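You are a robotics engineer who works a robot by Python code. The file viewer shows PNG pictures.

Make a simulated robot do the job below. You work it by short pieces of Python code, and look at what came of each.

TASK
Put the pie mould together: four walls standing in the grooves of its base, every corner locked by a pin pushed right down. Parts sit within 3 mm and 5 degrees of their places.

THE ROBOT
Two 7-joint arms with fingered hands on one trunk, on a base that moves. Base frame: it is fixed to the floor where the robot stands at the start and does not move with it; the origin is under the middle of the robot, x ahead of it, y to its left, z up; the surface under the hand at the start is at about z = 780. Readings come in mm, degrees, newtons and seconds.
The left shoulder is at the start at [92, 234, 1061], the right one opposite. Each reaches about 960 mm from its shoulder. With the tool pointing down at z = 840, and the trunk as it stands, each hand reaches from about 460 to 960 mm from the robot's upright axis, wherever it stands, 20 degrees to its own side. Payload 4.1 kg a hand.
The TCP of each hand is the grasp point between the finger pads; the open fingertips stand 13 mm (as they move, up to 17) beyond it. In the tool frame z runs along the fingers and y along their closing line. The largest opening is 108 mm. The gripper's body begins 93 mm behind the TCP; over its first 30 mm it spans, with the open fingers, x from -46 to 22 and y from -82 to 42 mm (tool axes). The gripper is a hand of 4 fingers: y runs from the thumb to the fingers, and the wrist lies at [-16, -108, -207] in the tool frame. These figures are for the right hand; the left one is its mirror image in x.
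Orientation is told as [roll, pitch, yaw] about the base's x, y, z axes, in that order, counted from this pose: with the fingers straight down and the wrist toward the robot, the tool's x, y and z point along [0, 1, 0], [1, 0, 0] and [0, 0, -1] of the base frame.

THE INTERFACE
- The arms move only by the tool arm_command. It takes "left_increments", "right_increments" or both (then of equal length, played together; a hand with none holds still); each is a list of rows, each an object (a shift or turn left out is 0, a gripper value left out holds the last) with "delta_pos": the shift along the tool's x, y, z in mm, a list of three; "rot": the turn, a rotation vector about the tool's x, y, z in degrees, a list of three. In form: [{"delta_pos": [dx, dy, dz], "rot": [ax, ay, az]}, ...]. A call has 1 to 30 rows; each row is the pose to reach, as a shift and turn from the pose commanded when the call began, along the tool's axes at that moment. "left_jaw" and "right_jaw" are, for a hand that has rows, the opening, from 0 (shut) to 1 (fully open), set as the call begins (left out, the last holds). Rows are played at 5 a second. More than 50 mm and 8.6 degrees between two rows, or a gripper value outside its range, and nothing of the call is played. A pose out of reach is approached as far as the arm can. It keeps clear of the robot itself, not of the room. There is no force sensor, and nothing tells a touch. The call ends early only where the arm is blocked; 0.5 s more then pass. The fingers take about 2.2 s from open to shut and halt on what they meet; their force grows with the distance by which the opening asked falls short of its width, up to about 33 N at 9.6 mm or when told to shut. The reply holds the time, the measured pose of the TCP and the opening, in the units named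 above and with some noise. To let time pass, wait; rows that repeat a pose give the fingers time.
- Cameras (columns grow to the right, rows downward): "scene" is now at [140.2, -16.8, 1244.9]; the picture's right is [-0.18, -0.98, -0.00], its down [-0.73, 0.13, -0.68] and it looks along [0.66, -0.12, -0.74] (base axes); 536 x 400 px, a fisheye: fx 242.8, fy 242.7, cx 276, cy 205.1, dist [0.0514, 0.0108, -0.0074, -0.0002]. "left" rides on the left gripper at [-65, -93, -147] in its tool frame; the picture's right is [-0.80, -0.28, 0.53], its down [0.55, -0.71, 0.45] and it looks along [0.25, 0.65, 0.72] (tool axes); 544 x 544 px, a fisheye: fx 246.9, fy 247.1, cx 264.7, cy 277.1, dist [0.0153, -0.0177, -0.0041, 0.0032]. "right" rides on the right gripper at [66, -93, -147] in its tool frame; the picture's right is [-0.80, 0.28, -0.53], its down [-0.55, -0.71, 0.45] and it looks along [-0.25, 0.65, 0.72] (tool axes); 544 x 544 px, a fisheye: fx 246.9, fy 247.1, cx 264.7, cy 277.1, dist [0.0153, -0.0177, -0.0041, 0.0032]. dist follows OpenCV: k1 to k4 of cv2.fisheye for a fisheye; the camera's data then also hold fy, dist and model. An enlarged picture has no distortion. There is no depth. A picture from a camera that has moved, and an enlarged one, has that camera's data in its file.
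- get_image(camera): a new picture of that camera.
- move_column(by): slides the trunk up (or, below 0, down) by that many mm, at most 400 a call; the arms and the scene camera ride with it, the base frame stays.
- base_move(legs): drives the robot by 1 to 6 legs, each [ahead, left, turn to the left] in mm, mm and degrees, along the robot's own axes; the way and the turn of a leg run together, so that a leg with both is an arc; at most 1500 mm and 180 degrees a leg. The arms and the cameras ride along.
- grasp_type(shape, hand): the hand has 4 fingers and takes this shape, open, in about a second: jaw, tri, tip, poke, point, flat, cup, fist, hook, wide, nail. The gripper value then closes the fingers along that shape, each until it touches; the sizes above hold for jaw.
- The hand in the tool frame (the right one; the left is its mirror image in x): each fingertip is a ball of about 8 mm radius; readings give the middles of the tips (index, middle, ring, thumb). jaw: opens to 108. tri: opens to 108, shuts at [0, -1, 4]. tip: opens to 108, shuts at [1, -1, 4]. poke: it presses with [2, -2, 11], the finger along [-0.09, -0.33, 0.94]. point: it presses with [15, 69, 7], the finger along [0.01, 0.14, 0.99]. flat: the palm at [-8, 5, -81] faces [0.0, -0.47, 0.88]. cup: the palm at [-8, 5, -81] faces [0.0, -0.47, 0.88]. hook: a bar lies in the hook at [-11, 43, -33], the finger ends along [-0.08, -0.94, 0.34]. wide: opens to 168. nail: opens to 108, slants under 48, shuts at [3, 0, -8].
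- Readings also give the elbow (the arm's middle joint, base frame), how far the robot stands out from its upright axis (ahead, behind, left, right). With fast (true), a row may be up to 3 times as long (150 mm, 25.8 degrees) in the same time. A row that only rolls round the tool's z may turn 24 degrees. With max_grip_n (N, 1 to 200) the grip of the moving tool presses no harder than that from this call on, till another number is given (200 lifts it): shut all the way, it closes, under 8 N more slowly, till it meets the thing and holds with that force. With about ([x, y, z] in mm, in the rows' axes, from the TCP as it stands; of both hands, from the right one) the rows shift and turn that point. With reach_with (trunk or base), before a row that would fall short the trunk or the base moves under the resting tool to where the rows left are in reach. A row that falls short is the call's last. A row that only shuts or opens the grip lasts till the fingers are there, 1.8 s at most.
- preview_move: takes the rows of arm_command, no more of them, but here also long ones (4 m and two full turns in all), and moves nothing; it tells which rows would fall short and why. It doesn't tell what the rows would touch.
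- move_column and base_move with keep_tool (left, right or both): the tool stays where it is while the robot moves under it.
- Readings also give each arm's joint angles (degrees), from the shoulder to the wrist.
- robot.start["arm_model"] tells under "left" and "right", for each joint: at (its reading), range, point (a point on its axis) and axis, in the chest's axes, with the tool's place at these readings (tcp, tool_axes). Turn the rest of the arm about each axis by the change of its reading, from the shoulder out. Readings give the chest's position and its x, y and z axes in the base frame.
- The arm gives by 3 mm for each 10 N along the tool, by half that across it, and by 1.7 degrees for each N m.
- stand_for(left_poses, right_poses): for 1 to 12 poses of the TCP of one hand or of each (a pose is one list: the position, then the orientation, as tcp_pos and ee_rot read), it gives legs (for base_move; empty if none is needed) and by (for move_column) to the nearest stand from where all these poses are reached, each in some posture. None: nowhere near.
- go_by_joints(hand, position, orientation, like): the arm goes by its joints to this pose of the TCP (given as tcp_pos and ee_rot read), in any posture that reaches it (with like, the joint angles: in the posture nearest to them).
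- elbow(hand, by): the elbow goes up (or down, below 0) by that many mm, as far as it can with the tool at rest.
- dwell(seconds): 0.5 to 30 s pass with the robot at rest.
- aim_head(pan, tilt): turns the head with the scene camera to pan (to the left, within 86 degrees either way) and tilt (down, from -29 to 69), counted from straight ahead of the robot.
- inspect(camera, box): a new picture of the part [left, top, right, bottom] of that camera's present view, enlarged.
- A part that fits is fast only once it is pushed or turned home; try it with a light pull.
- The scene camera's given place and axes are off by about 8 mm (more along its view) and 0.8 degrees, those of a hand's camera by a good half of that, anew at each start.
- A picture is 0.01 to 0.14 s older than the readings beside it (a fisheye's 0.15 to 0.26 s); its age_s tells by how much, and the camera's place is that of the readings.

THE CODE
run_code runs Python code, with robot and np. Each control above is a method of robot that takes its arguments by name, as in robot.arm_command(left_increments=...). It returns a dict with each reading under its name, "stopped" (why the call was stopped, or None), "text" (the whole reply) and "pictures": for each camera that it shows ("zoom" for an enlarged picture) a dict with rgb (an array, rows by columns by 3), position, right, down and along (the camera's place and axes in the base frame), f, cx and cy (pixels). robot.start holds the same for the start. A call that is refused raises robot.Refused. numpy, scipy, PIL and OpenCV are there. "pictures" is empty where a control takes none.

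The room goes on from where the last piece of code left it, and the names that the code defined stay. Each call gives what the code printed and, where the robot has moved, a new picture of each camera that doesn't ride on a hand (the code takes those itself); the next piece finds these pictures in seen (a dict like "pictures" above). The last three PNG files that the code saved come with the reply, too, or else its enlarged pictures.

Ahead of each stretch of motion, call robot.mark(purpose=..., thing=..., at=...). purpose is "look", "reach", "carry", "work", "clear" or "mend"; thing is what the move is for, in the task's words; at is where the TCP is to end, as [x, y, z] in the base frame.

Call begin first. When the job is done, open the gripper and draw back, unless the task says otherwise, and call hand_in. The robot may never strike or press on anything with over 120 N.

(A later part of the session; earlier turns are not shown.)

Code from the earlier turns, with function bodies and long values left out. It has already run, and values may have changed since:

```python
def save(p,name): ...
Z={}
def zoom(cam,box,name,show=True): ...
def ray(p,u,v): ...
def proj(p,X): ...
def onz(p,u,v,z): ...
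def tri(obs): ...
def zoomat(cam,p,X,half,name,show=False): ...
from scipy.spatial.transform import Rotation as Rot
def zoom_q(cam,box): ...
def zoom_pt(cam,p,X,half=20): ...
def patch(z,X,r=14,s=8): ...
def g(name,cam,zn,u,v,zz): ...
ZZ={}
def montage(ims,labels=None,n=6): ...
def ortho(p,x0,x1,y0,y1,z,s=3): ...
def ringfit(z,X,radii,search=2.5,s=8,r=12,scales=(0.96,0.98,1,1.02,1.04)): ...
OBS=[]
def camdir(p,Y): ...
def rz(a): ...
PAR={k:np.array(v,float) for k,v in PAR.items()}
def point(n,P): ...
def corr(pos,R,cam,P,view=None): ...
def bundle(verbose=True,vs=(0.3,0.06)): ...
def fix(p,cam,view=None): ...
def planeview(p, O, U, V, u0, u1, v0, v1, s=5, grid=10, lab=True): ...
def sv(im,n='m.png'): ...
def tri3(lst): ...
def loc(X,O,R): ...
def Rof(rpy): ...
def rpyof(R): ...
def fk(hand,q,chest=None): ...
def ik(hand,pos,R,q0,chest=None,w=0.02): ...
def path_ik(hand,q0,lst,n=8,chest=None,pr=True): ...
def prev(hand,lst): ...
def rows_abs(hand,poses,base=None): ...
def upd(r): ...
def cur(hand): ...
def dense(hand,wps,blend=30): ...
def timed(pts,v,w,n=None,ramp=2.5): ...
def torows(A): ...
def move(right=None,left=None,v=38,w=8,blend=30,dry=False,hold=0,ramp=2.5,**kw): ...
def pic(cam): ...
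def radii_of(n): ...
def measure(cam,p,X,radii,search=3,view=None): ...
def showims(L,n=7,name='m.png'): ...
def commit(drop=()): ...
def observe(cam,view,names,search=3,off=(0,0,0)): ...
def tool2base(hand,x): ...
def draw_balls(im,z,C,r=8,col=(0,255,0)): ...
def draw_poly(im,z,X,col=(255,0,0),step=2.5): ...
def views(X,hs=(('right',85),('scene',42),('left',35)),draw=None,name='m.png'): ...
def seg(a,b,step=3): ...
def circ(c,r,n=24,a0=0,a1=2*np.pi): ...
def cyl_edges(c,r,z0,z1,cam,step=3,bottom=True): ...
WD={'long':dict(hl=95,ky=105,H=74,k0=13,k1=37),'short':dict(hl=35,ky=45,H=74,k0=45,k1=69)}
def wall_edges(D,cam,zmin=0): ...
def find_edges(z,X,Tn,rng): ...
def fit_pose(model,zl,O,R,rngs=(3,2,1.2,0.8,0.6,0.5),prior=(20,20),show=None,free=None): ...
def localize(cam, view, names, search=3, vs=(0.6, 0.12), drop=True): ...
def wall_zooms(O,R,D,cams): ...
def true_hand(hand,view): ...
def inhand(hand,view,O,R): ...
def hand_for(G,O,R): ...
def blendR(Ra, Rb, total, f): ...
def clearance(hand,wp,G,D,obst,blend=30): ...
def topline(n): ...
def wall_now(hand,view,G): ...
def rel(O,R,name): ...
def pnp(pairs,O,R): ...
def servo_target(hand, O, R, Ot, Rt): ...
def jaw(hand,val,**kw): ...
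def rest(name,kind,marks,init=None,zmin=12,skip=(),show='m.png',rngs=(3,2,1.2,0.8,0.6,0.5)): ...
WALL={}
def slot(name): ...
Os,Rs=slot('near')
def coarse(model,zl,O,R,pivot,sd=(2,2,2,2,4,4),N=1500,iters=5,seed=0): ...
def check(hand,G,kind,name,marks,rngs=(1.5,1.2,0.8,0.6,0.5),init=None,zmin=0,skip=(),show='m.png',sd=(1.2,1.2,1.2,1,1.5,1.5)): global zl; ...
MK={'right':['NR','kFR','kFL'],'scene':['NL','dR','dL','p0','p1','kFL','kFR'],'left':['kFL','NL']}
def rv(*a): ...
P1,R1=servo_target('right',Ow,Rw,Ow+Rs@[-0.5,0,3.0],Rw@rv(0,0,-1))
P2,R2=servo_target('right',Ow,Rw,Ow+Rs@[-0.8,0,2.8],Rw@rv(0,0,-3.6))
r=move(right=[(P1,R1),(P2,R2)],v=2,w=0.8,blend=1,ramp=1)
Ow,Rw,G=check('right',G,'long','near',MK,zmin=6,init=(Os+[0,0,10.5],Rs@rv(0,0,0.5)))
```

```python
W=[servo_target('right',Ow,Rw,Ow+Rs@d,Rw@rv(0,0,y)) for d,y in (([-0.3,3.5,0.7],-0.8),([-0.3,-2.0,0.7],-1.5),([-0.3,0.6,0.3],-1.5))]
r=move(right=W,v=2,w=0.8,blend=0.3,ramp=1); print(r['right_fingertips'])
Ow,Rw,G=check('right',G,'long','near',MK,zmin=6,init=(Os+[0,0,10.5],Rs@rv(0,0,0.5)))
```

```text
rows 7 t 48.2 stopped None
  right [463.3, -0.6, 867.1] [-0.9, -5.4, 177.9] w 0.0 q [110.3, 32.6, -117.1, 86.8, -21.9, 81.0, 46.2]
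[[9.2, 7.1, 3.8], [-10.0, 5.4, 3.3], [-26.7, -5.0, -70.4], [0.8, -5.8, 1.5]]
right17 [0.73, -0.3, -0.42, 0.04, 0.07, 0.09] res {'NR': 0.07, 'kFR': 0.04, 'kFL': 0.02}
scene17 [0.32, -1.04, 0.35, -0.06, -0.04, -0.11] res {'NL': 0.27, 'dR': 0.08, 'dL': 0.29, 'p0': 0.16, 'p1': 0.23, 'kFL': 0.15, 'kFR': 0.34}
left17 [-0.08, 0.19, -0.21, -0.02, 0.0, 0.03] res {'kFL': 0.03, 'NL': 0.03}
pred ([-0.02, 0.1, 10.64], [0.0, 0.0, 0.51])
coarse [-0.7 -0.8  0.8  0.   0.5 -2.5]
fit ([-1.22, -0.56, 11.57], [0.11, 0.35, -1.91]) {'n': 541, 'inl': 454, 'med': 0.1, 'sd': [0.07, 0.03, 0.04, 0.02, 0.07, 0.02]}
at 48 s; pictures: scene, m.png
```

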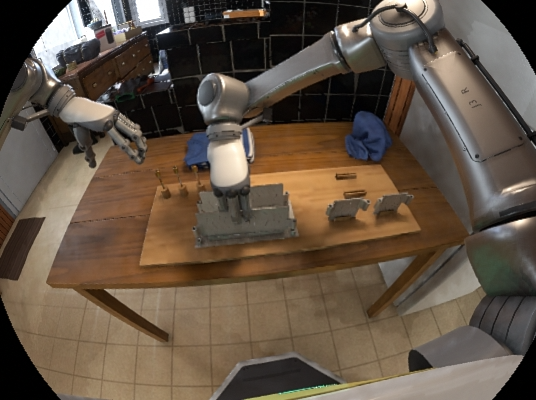

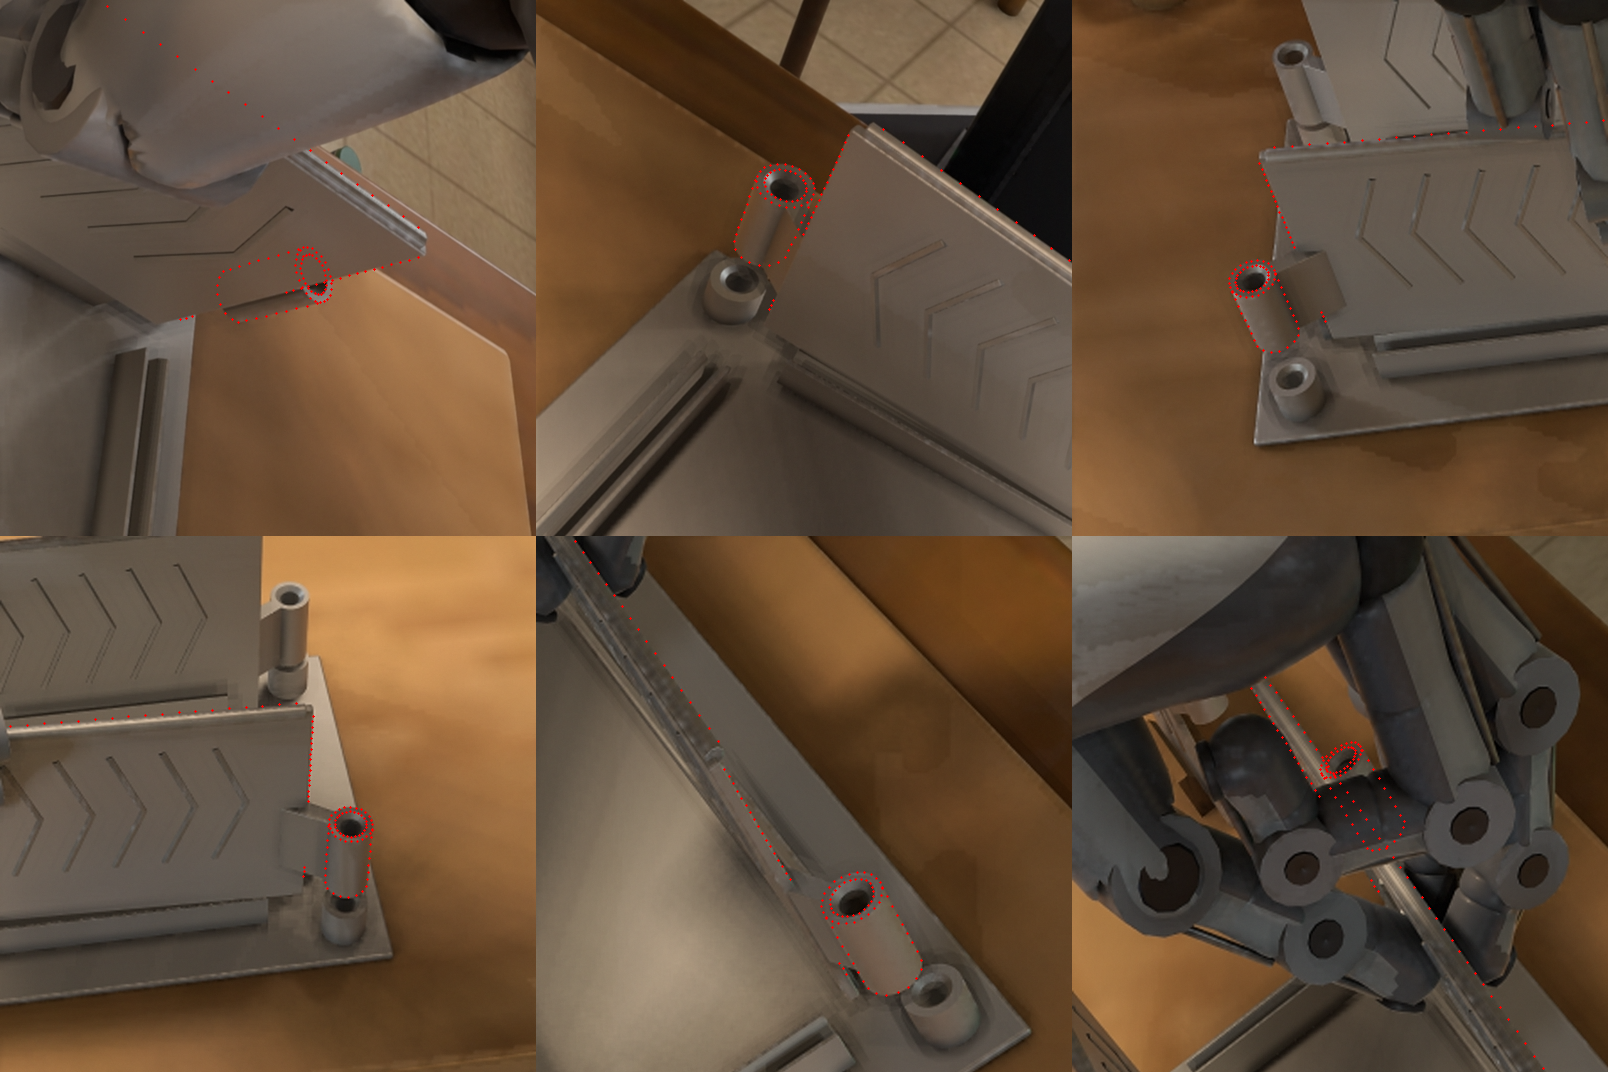

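```python
L=localize('scene','sx',['dR','dL','cL','cR','p0','p1'],3,vs=(0.4,0.08)); OBS[:]=[o for o in OBS if o['view']!='sx']
p=pic('scene')
for n in ('NL','NR','kFL','kFR'):
    X=point(n,PAR); Y,o,im,_=measure('scene',p,X,radii_of(n),2,'sx'); print(n,np.round(Y-X,2).tolist()); L.append((im,n))
showims(L,5)
```

```text
sx [-0.1, -0.32, 0.59, 0.05, 0.0, -0.12] res {'dR': 0.25, 'dL': 0.05, 'cL': 0.37, 'cR': 0.12, 'p0': 0.1, 'p1': 0.07}
NL [0.56, -0.25, 0.0]
NR [1.25, -0.19, 0.0]
kFL [0.56, -0.12, 0.0]
kFR [0.91, -0.03, 0.0]
at 48 s; pictures: m.png
```

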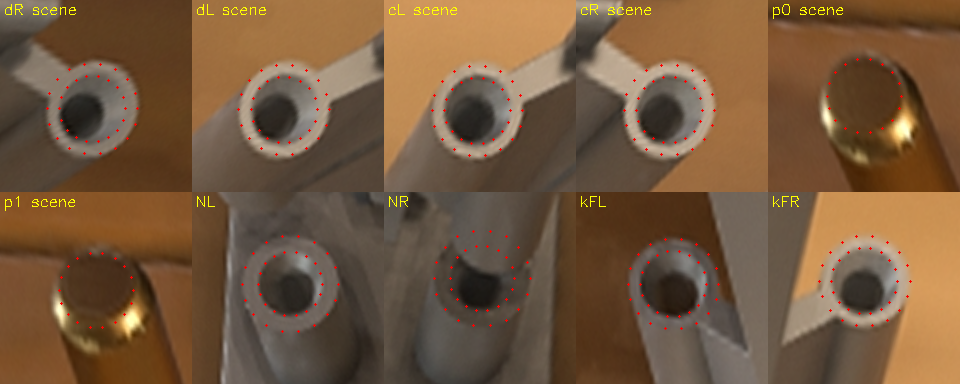

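```python
import re
def vnum(v):
    m=re.search(r'(\d+)$',v); return int(m.group(1)) if m else 99
OBS[:]=[o for o in OBS if not (o['name'][0] in 'cd' and vnum(o['view'])>=9) and not (o['name']=='NR' and o['cam']=='scene' and vnum(o['view'])>=11)]
e=bundle(False,vs=(0.8,0.12)); print('rms',np.sqrt((e**2).mean()),e.max())
MK={'right':['NR','kFR','kFL'],'scene':['NL','p0','p1','kFL','kFR'],'left':['kFL','NL']}
Ow,Rw,G=check('right',G,'long','near',MK,zmin=6,init=(Ow,Rw),sd=None); Os,Rs=slot('near')
W=[servo_target('right',Ow,Rw,Ow+Rs@d,Rw@rv(0,0,y)) for d,y in (([0.3,0,-1.6],0.3),([1.0,3.0,-1.8],1.5),([1.3,-1.5,-2.0],2.6),([1.3,0.6,-2.2],2.8))]
r=move(right=W,v=1.6,w=0.6,blend=0.3,ramp=1); print(r['right_fingertips'])
Ow,Rw,G=check('right',G,'long','near',MK,zmin=6,init=(Os+[0,0,10.5],Rs@rv(0,0,0)))
```

```text
rms 0.05661434455663116 0.3044746915147612
right18 [0.66, -0.05, -0.14, 0.02, 0.06, 0.08] res {'NR': 0.07, 'kFR': 0.06, 'kFL': 0.04}
scene18 [0.08, 0.06, -0.01, 0.0, -0.0, 0.01] res {'NL': 0.03, 'p0': 0.04, 'p1': 0.09, 'kFL': 0.07, 'kFR': 0.01}
left18 [0.01, 0.11, -0.03, -0.02, 0.0, 0.01] res {'kFL': 0.01, 'NL': 0.01}
pred ([-1.22, -0.48, 11.6], [0.11, 0.35, -1.91])
fit ([-0.9, -0.63, 11.27], [-0.01, 0.2, -2.0]) {'n': 548, 'inl': 450, 'med': 0.1, 'sd': [0.07, 0.04, 0.05, 0.03, 0.07, 0.02]}
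rows 8 t 50.3 stopped None
  right [460.0, -0.5, 866.0] [-1.2, -5.6, -179.8] w 0.2 q [110.1, 32.1, -116.8, 86.5, -22.6, 82.3, 44.8]
[[9.2, 7.1, 3.8], [-10.3, 6.5, 4.0], [-26.7, -5.0, -70.4], [0.8, -5.8, 1.5]]
right19 [-0.77, -0.17, 0.22, 0.0, -0.05, 0.04] res {'NR': 0.01, 'kFR': 0.02, 'kFL': 0.01}
scene19 [0.08, 0.05, -0.06, 0.01, 0.01, 0.02] res {'NL': 0.02, 'p0': 0.06, 'p1': 0.11, 'kFL': 0.04, 'kFR': 0.02}
left19 [-0.07, 0.04, -0.16, -0.0, -0.0, 0.01] res {'kFL': 0.02, 'NL': 0.02}
pred ([0.0, 0.0, 10.5], [0.0, 0.0, 0.0])
coarse [ 1.2 -0.1  0.5 -0.   0.9 -1.4]
fit ([0.46, -0.16, 11.1], [0.02, 0.65, -1.32]) {'n': 550, 'inl': 442, 'med': 0.1, 'sd': [0.07, 0.03, 0.05, 0.03, 0.07, 0.02]}
at 50 s; pictures: scene, m.png
```

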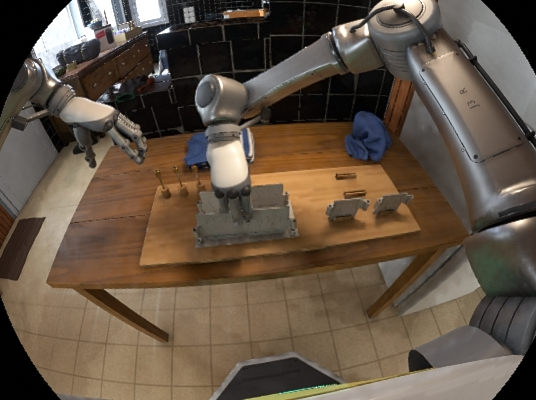

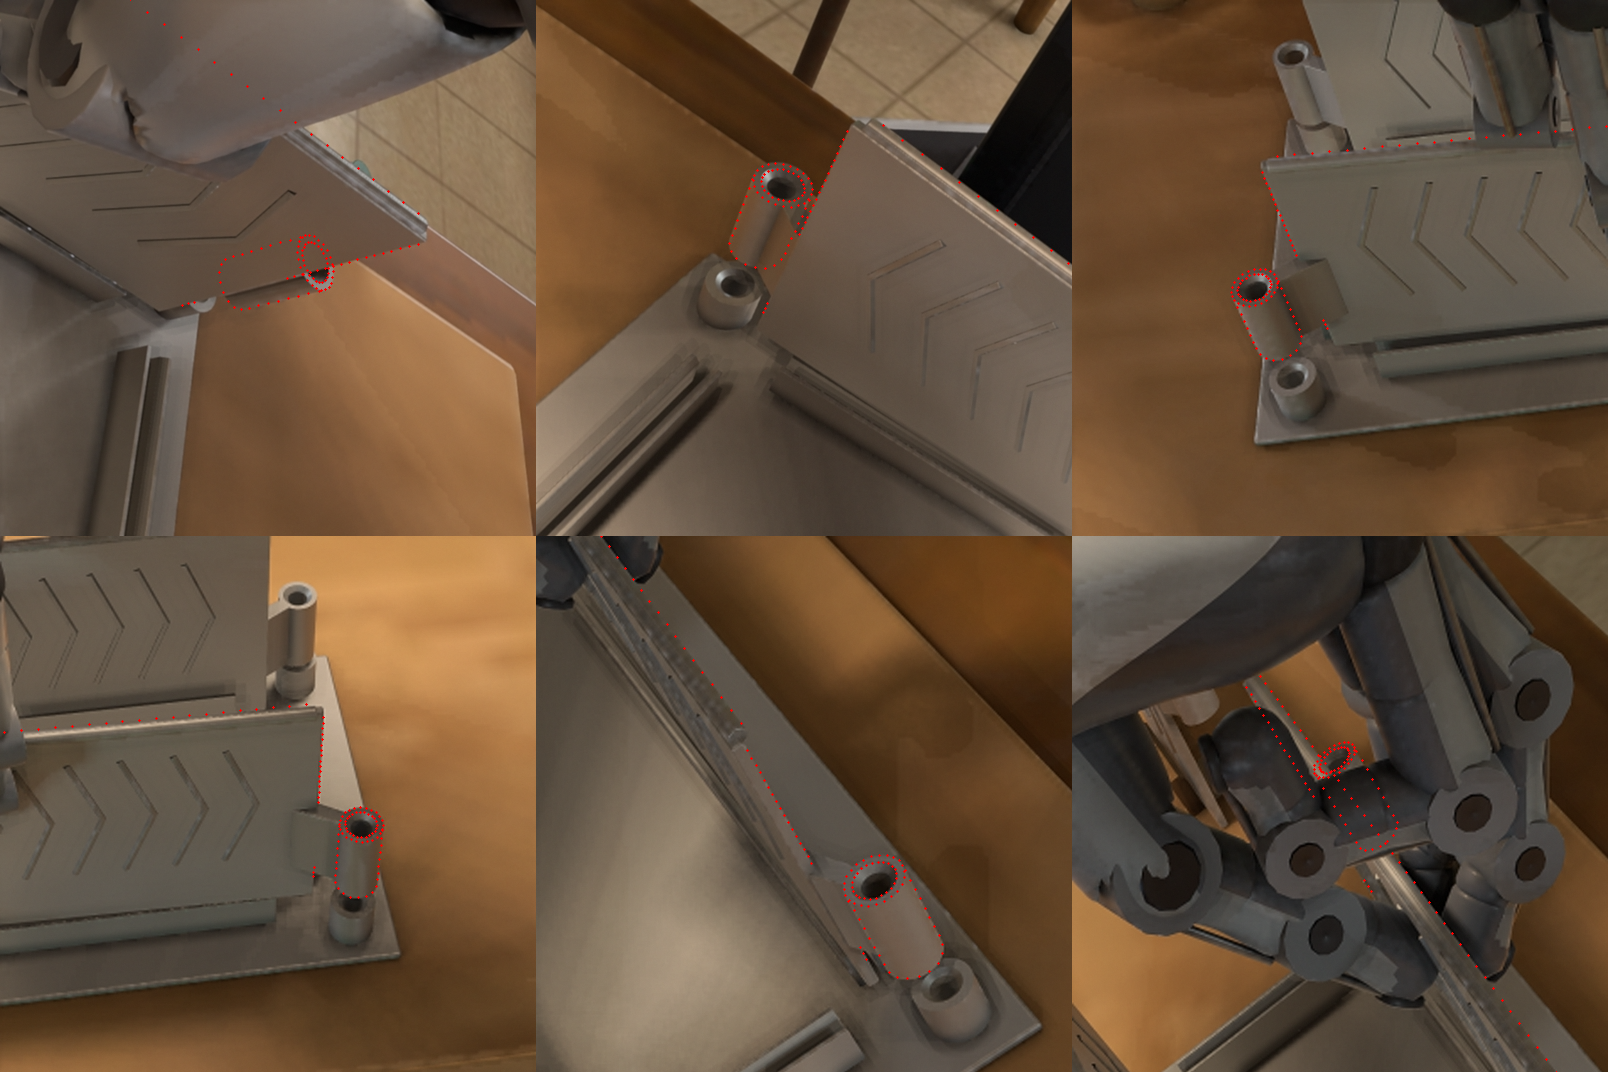

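```python
W=[servo_target('right',Ow,Rw,Ow+Rs@d,Rw@rv(0,0,y)) for d,y in (([-0.5,2.8,0],1.3),([-0.7,-1.5,-0.2],2.2),([-0.7,0.2,-0.5],2.4))]
r=move(right=W,v=1.6,w=0.6,blend=0.3,ramp=1); print(r['right_fingertips'])
Ow,Rw,G=check('right',G,'long','near',MK,zmin=6,init=(Os+[0,0,9.5],Rs@rv(0,0,0)))
```

```text
rows 7 t 52.2 stopped None
  right [460.2, -1.0, 862.3] [-1.3, -5.5, -177.0] w 0.2 q [109.9, 31.3, -116.6, 85.9, -23.8, 83.2, 43.1]
[[8.2, 6.5, 3.7], [-9.5, 5.3, 4.2], [-26.7, -5.0, -70.4], [1.2, -7.6, 2.3]]
right20 [-0.37, -0.22, -1.11, 0.02, -0.05, 0.03] res {'NR': 0.05, 'kFR': 0.03, 'kFL': 0.02}
scene20 [-0.1, 0.08, -0.12, -0.0, 0.0, 0.01] res {'NL': 0.04, 'p0': 0.03, 'p1': 0.07, 'kFL': 0.05, 'kFR': 0.03}
left20 [-0.04, 0.14, -0.2, -0.01, 0.01, 0.06] res {'kFL': 0.04, 'NL': 0.04}
pred ([0.0, 0.0, 9.5], [0.0, 0.0, 0.0])
coarse [ 0.9  0.1 -3.   0.6  1.1  0.2]
fit ([-0.14, 0.68, 6.83], [0.63, 0.9, 0.24]) {'n': 539, 'inl': 466, 'med': 0.1, 'sd': [0.06, 0.03, 0.04, 0.03, 0.07, 0.02]}
at 52 s; pictures: scene, m.png
```

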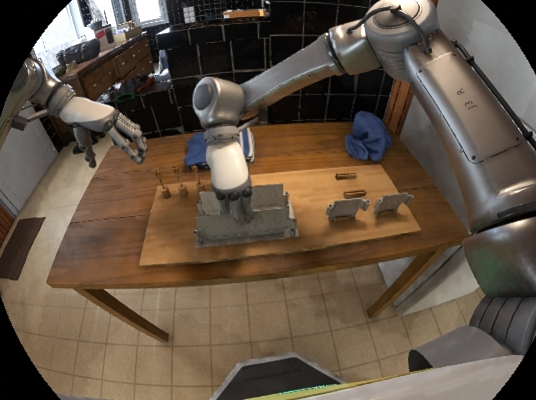

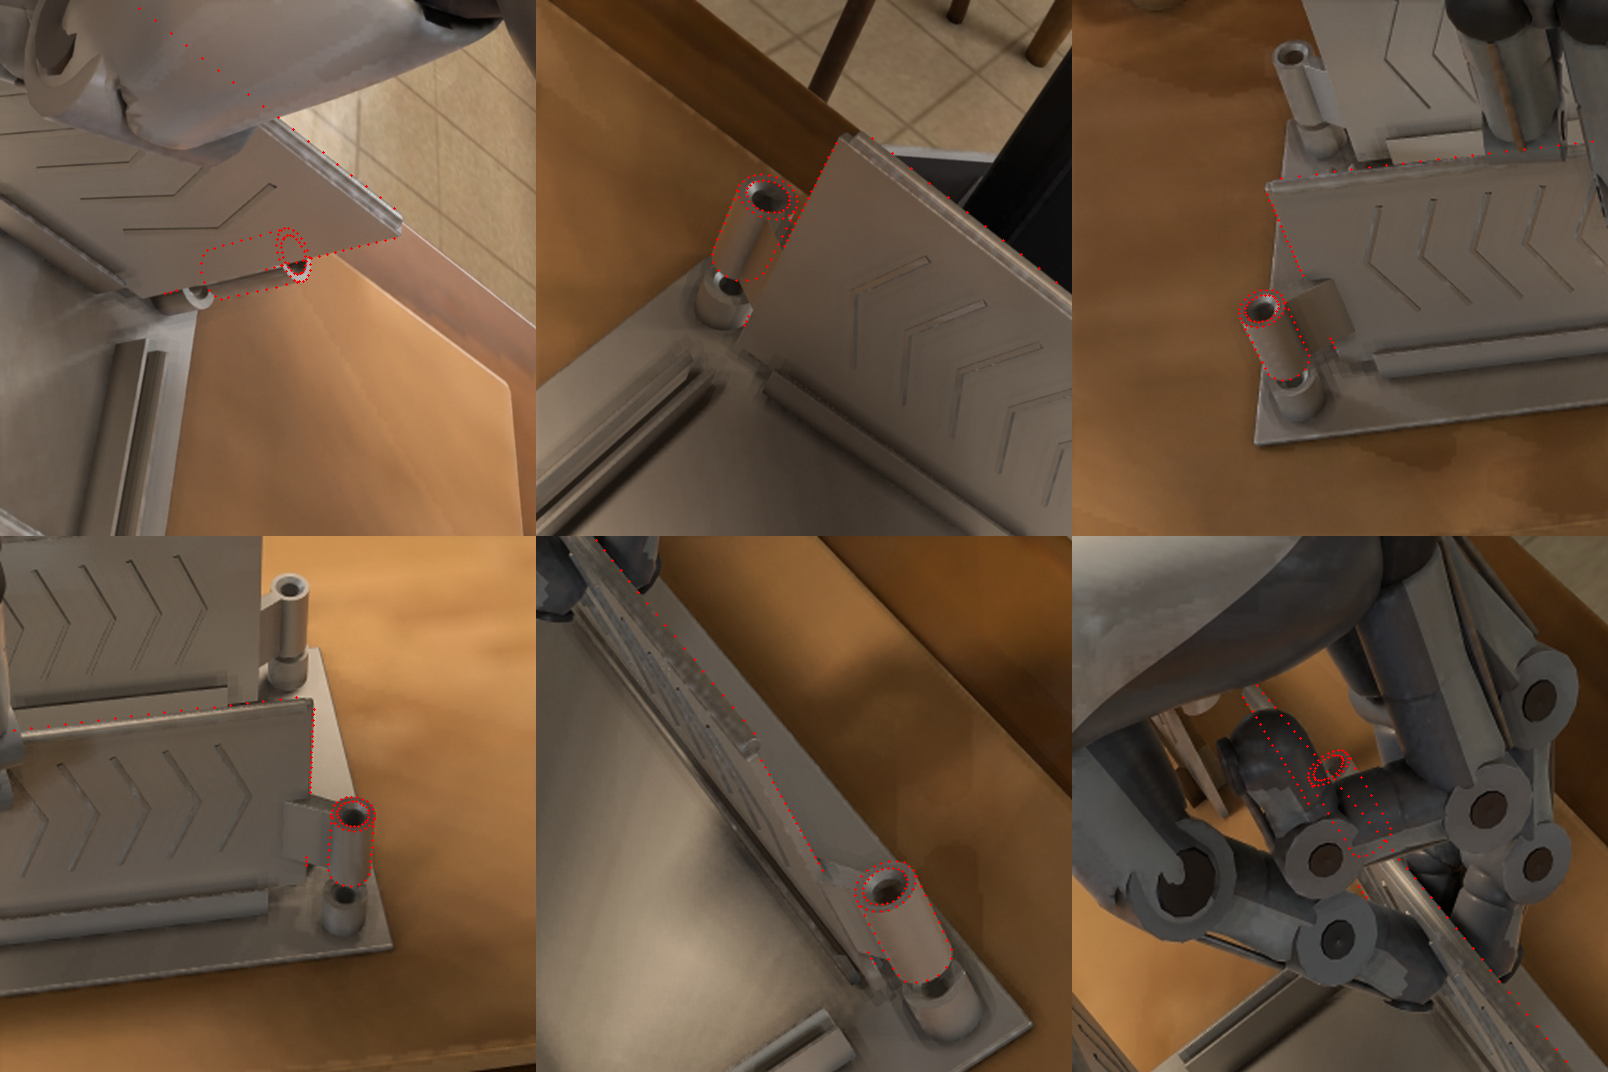

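```python
robot.mark(purpose='carry',thing='long wall (near groove)',at=(Os+[0,0,62]).round(1).tolist())
P2,R2=servo_target('right',Ow,Rw,Os+[0,0,0.2],Rs@rv(0,0,0.2))
r=move(right=[(P2,R2)],v=2.5,w=0.8,ramp=1.5); print(r['right_fingertips'])
MK['right']=['kFR','kFL']; MK['scene']=['p0','p1','kFL','kFR']; MK['left']=['kFL']
Ow,Rw,G=check('right',G,'long','near',MK,zmin=12,init=(Os,Rs))
```

```text
rows 5 t 53.7 stopped None
  right [461.2, -2.8, 856.5] [-1.8, -6.0, -177.0] w 0.2 q [109.1, 31.3, -116.6, 85.5, -23.8, 83.2, 42.5]
[[8.2, 6.5, 3.7], [-9.5, 5.3, 4.2], [-26.7, -5.0, -70.4], [1.2, -7.6, 2.3]]
right21 [-0.55, -0.45, -0.72, 0.0, -0.04, 0.03] res {'kFR': 0.02, 'kFL': 0.01}
scene21 [-0.05, 0.02, 0.03, -0.0, 0.01, 0.02] res {'p0': 0.03, 'p1': 0.09, 'kFL': 0.07, 'kFR': 0.02}
left21 [-0.07, 0.11, 0.01, -0.02, -0.01, 0.0] res {'kFL': 0.0}
pred ([0.0, 0.0, 0.0], [0.0, 0.0, 0.0])
coarse [-0.4  0.9  1.3  0.  -0.3  0.2]
fit ([0.04, 0.84, 1.29], [0.03, -0.46, 0.2]) {'n': 524, 'inl': 441, 'med': 0.1, 'sd': [0.07, 0.04, 0.05, 0.03, 0.08, 0.02]}
at 54 s; pictures: scene, m.png
```

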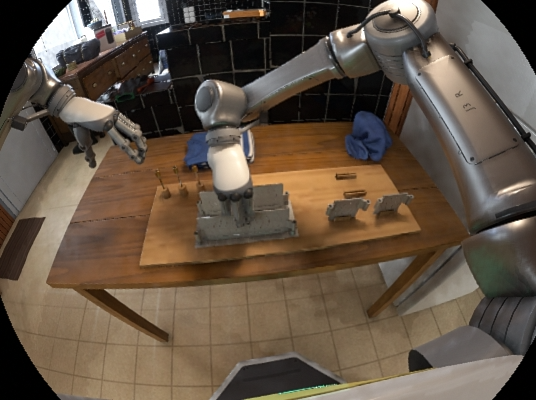

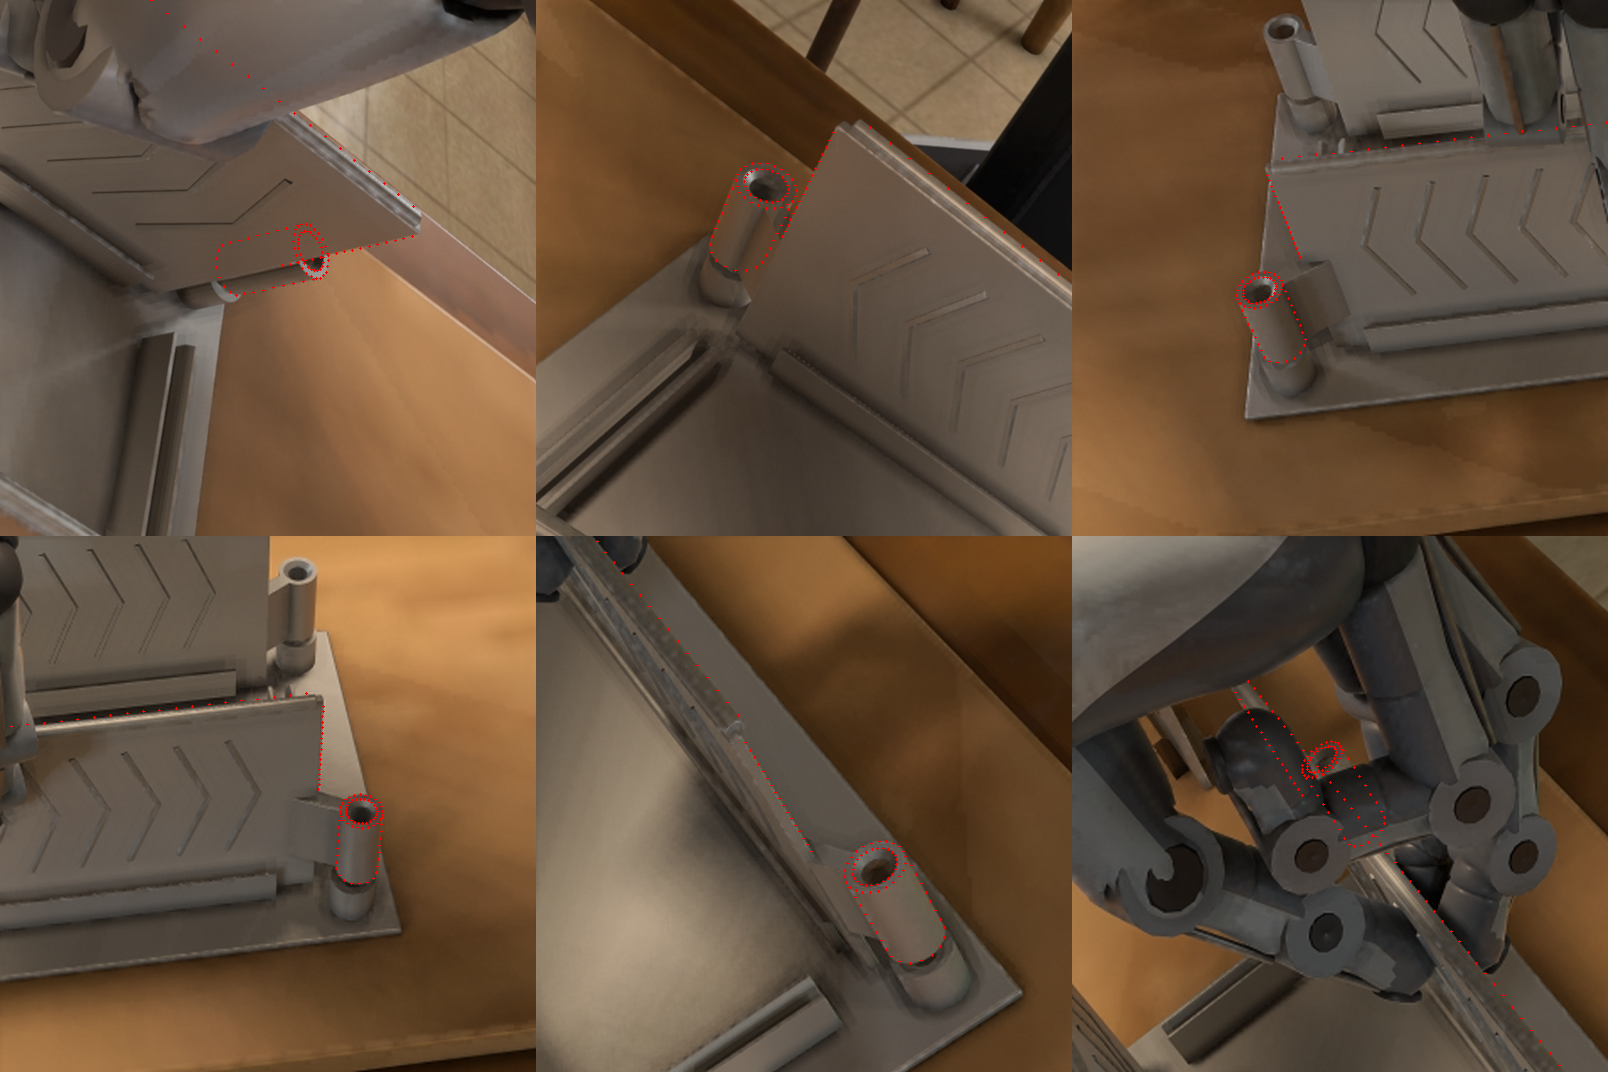

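```python
P1,R1=servo_target('right',Ow,Rw,Os+Rs@[0,0,1.0],Rw)
P2,R2=servo_target('right',Ow,Rw,Os+Rs@[0,0,0.0],Rw)
r=move(right=[(P1,R1),(P2,R2)],v=1,w=0.8,ramp=1,blend=0.3); print(r['right_fingertips'])
Ow,Rw,G=check('right',G,'long','near',MK,zmin=12,init=(Os,Rs))
```

```text
rows 3 t 54.8 stopped None
  right [462.2, -1.2, 856.8] [-1.8, -6.0, -177.0] w 0.2 q [109.0, 31.2, -116.6, 85.5, -23.8, 83.1, 42.5]
[[8.2, 6.5, 3.7], [-9.5, 5.3, 4.2], [-26.7, -5.0, -70.4], [1.2, -7.6, 2.3]]
right22 [0.12, -0.59, 0.06, 0.06, -0.01, -0.04] res {'kFR': 0.01, 'kFL': 0.02}
scene22 [-0.02, 0.03, 0.03, -0.01, -0.0, 0.01] res {'p0': 0.03, 'p1': 0.07, 'kFL': 0.04, 'kFR': 0.01}
left22 [-0.01, 0.18, 0.0, -0.03, -0.0, 0.0] res {'kFL': 0.0}
pred ([0.0, 0.0, 0.0], [0.0, 0.0, 0.0])
coarse [-0.1 -0.1 -0.1 -0.  -0.1  0.2]
fit ([-0.01, 0.07, 0.13], [-0.01, -0.05, 0.2]) {'n': 529, 'inl': 443, 'med': 0.1, 'sd': [0.07, 0.04, 0.05, 0.03, 0.07, 0.02]}
at 55 s; pictures: scene, m.png
```

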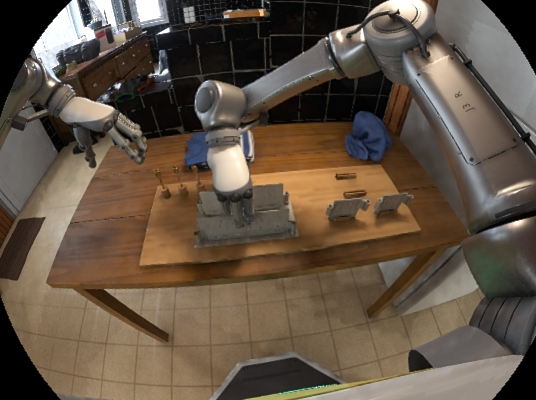

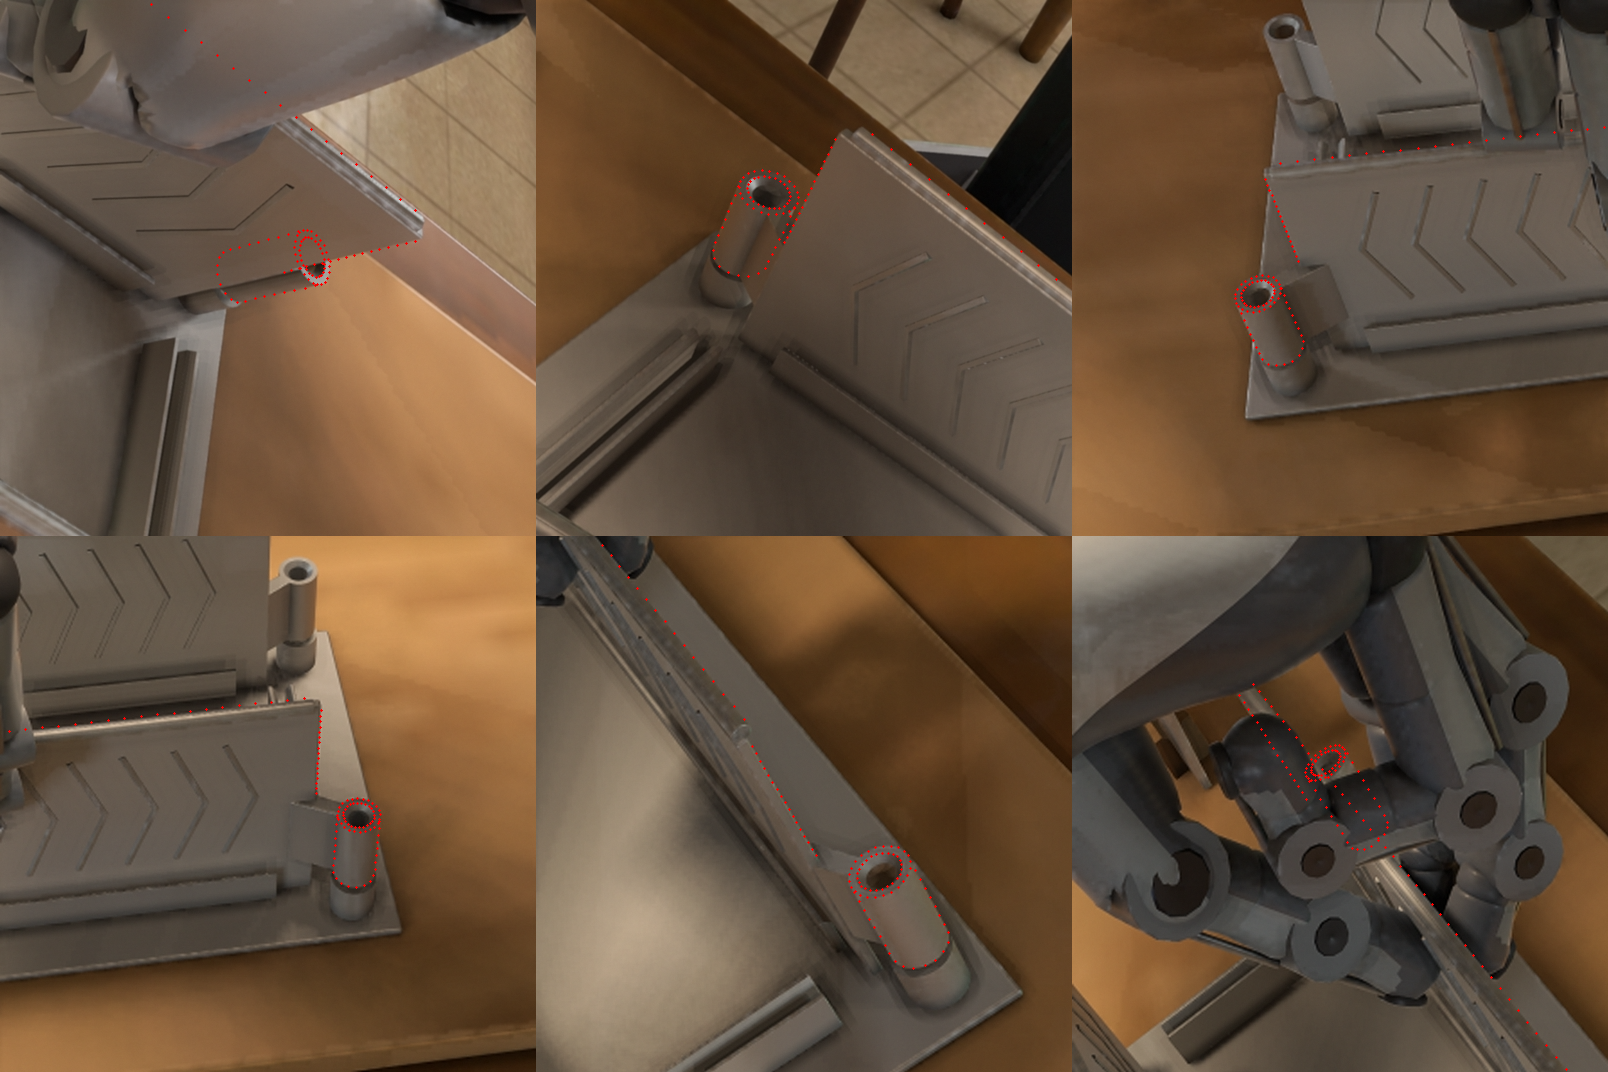

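```python
d=PAR['d']; Rd=rz(d[2]); Od=np.r_[d[:2],0]; gd=Od+Rd@[6.0,0,855]
p,R=cur('right')
robot.mark(purpose='clear',thing='long wall (near groove)',at=[float(p[0]),float(p[1]),915.])
jaw('right',0.3)
p,R=cur('right')
wp=[(p+[2,0,64],R),(gd+[0,0,70],[0,0,d[2]+180]),(gd+[0,0,42],[0,0,d[2]+180])]
move(right=wp,dry=True,blend=[25,25])
robot.mark(purpose='reach',thing='short wall (right groove)',at=gd.round(1).tolist())
r=move(right=wp,blend=[25,25],v=36)
WALL['near']=rest('near','long',{'scene':['p0','p1','kFL','kFR'],'left':['kFL']},show='m1.png')
pr=pic('right'); pl=pic('left'); sv(np.hstack([pl['rgb'],pr['rgb']]))
```

```text
jaw 56.4 [462.5, -0.9, 856.6] [-1.8, -6.0, -177.0] 33.5 [[7.8, 23.7, 3.5], [-9.9, 23.3, 4.4], [-26.9, -6.8, -60.4], [-2.3, -25.3, 3.3]]
14 rows: every row is in reach
right fingertips at the last pose, as now bent (base frame): [[427.0, -360.0, 892.0], [428.0, -341.0, 892.0], [460.0, -325.0, 956.0], [476.0, -351.0, 893.0]]
rows 15 t 60.3 stopped None
  right [451.6, -352.7, 896.7] [0.0, -0.3, 177.1] w 33.8 q [111.3, 76.7, -125.5, 98.2, -47.5, 95.7, 27.2]
scene23 [0.08, 0.1, 0.2, 0.0, -0.01, 0.01] res {'p0': 0.02, 'p1': 0.03, 'kFL': 0.07, 'kFR': 0.03}
left23 [0.22, -0.48, -0.03, 0.07, 0.03, -0.01] res {'kFL': 0.01}
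pred ([0.0, 0.0, 1.0], [0.0, 0.0, 0.0])
coarse [ 3.7  0.1 -1.3 -0.   3.2 -0.2]
fit ([0.57, 0.14, -0.12], [-0.03, 2.42, -0.07]) {'n': 414, 'inl': 321, 'med': 0.1, 'sd': [0.09, 0.05, 0.06, 0.04, 0.08, 0.02]}
at 60 s; pictures: scene, m1.png, m.png
```

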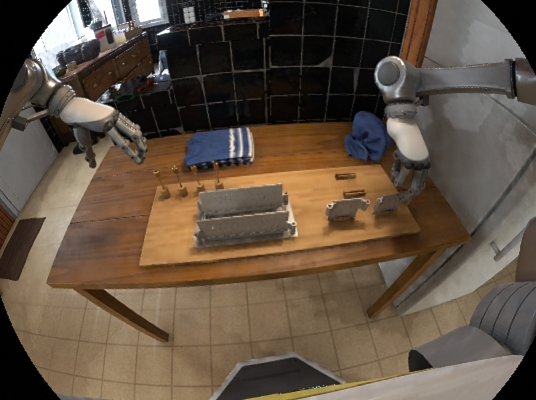

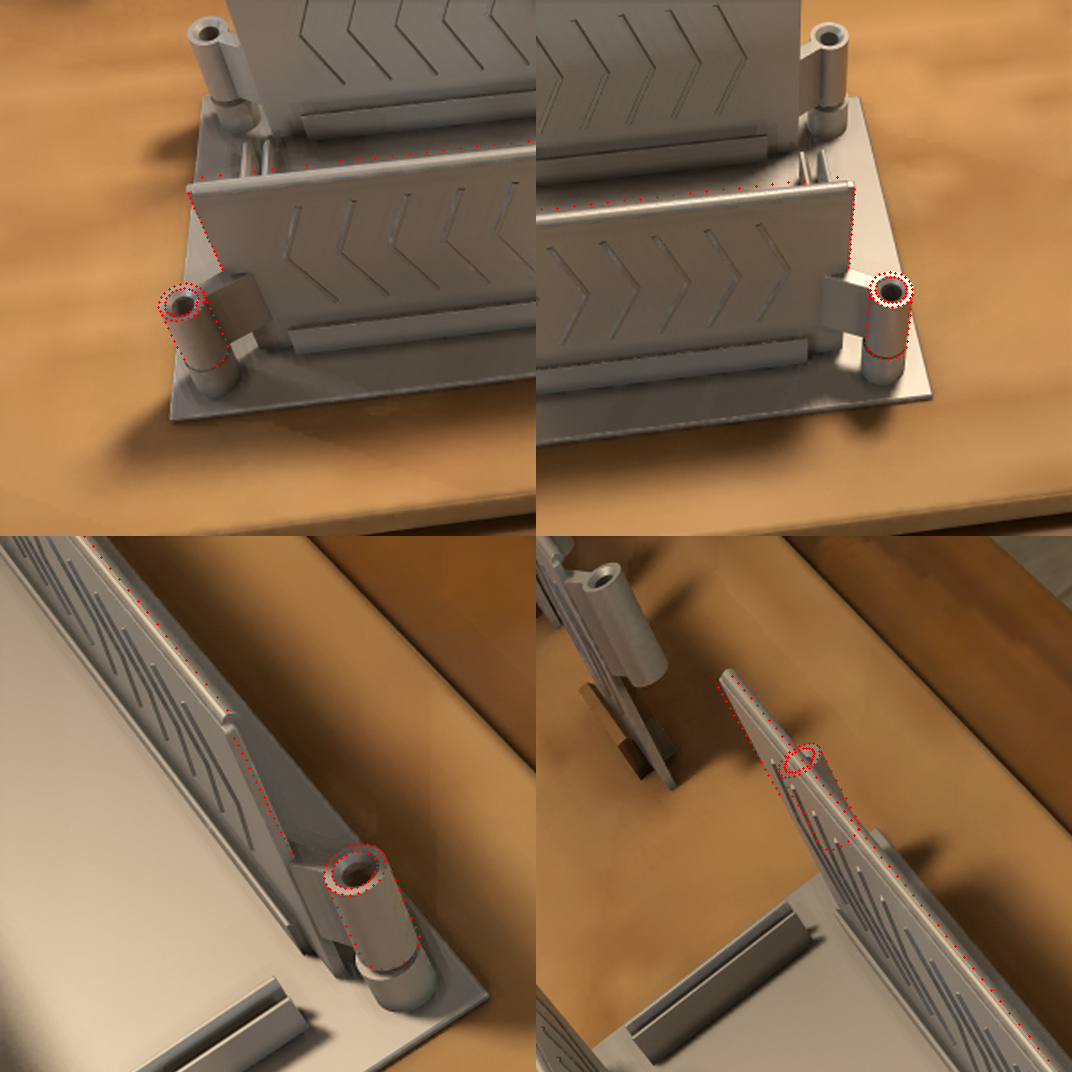

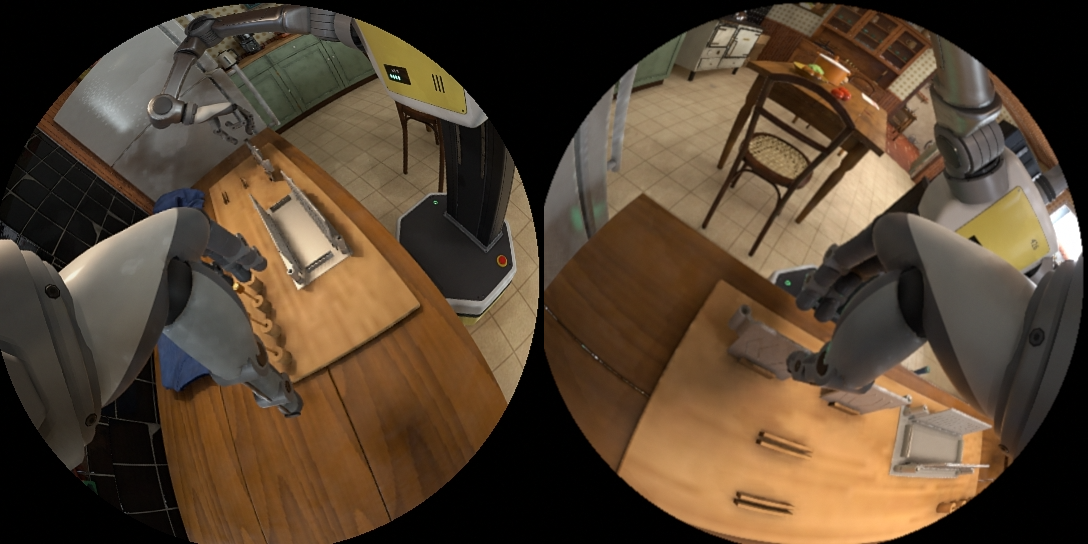

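```python
B=PAR['base']; RB=rz(B[2]); OB=np.array([B[0],B[1],B[3]-11.2])
ims=[]
for n,cam in (('FL','left'),('NL','left'),('FR','left'),('FR','right'),('NL','scene'),('NR','scene')):
    sx=1 if n[0]=='F' else -1; sy=1 if n[1]=='L' else -1
    z_=fix(ZZ[(n,cam)],cam,cam+'0')
    ims.append(planeview(z_,OB,-RB[:,1],RB[:,0],-sy*105-20,-sy*105+20,sx*45-20,sx*45+20,s=12,grid=5))
sv(montage(ims,n=3),'m1.png')
WD['short'].update(k0=45,k1=69)
Ow=Od+Rd@[10,0,792.5]; Rw=Rd@rz(180)@rv(0,3,0)
zl=wall_zooms(Ow,Rw,WD['short'],[('right',None),('scene',None)])
Ow,Rw=coarse(lambda c:wall_edges(WD['short'],c,12),zl,Ow,Rw,np.array([0,0,59.]),(1,1,1,.5,2,1))
Ow,Rw,info=fit_pose(lambda c:wall_edges(WD['short'],c,12),zl,Ow,Rw,show='m.png',rngs=(1.5,1.2,.8,.6)); print(loc(Ow,Od,Rd),np.degrees(Rot.from_matrix((Rd@rz(180)).T@Rw).as_rotvec()),info)
```

```text
coarse [ 0.8 -2.1 -1.3 -1.4 -0.3  0.5]
[ 10.5   2.8 791.7] [-0.8  3.6  0.5] {'n': 226, 'inl': 135, 'med': 0.16, 'sd': [0.22, 0.14, 0.09, 0.11, 0.19, 0.09]}
at 60 s; pictures: m1.png, m.png
```

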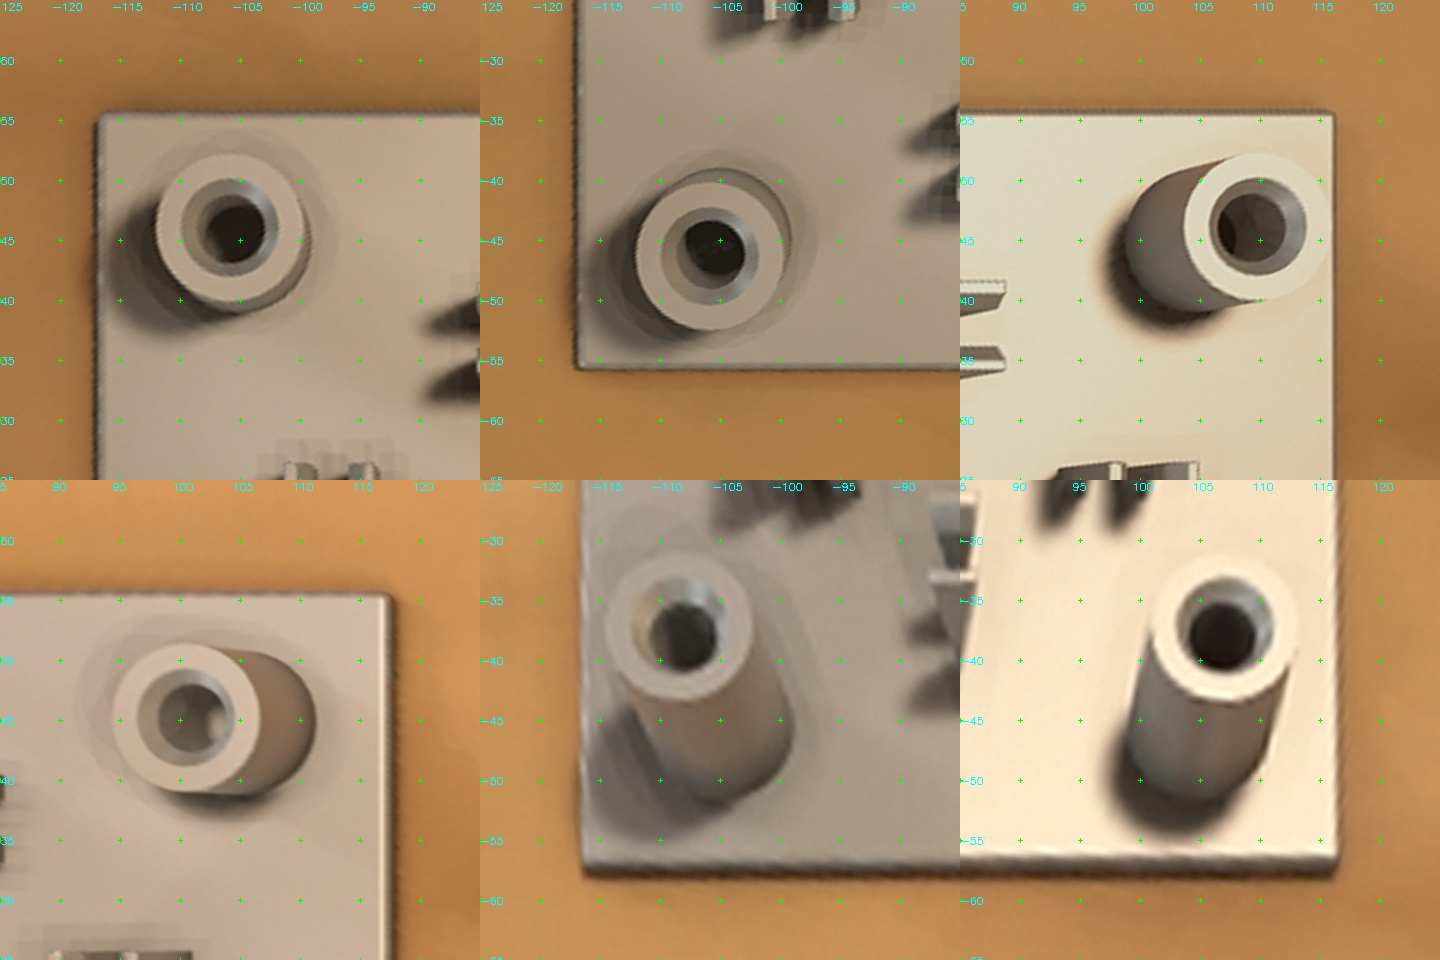

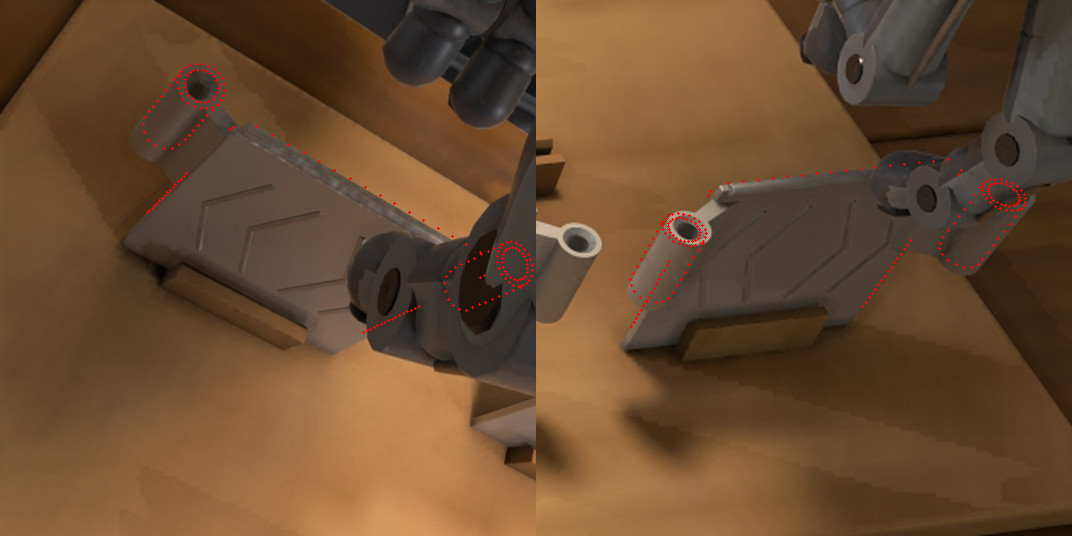

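```python
c=PAR['c']; Rc=rz(c[2]); Oc=np.r_[c[:2],0]
zc=[fix(ZZ[(n,cam)],cam,cam+'0') for n in ('cL','cR') for cam in ('scene','right')]+[fix(Z['R_w3'],'right','right0')]
O_=Oc+Rc@[11,0,792.5]; R_=Rc@rz(180)@rv(0,2.8,0)
D=dict(hl=35,ky=45,H=75,k0=39,k1=69)
def sc(D):
    O,R,info=fit_pose(lambda c:wall_edges(D,c,0),zc,O_,R_,rngs=(1.5,1.0,.6)); return info['inl']/info['n'],info['med'],O,R
for key,vals in (('k0',(37,38,39,40,41)),('hl',(33.5,34,34.5,35,35.5)),('k1',(68,68.5,69,69.5,70,71)),('k0',(37,38,38.5,39,40)),('H',(74,74.5,75,75.5,76))):
    res=[(sc({**D,key:v}),v) for v in vals]; print(key,[(v,round(s[0],2),s[1]) for s,v in res]); best=max(res,key=lambda t:t[0][0]); D[key]=best[1]
O,R,info=fit_pose(lambda c:wall_edges(D,c,0),zc,O_,R_,rngs=(1.5,1.0,.6),show='m.png'); print(D,loc(O,Oc,Rc),np.degrees(Rot.from_matrix((Rc@rz(180)).T@R).as_rotvec()),info)
```

```text
k0 [(37, 0.79, 0.14), (38, 0.76, 0.14), (39, 0.78, 0.14), (40, 0.75, 0.15), (41, 0.76, 0.15)]
hl [(33.5, 0.76, 0.11), (34, 0.77, 0.15), (34.5, 0.72, 0.14), (35, 0.79, 0.14), (35.5, 0.76, 0.14)]
k1 [(68, 0.68, 0.16), (68.5, 0.75, 0.11), (69, 0.79, 0.14), (69.5, 0.8, 0.13), (70, 0.77, 0.1), (71, 0.66, 0.15)]
k0 [(37, 0.8, 0.13), (38, 0.81, 0.11), (38.5, 0.8, 0.12), (39, 0.81, 0.11), (40, 0.83, 0.14)]
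H [(74, 0.76, 0.12), (74.5, 0.8, 0.1), (75, 0.83, 0.14), (75.5, 0.78, 0.11), (76, 0.79, 0.1)]
{'hl': 35, 'ky': 45, 'H': 75, 'k0': 40, 'k1': 69.5} [ 12.6   0.1 792.4] [-0.1  3.9  0. ] {'n': 637, 'inl': 530, 'med': 0.14, 'sd': [0.07, 0.06, 0.06, 0.06, 0.06, 0.04]}
at 60 s; pictures: m.png
```

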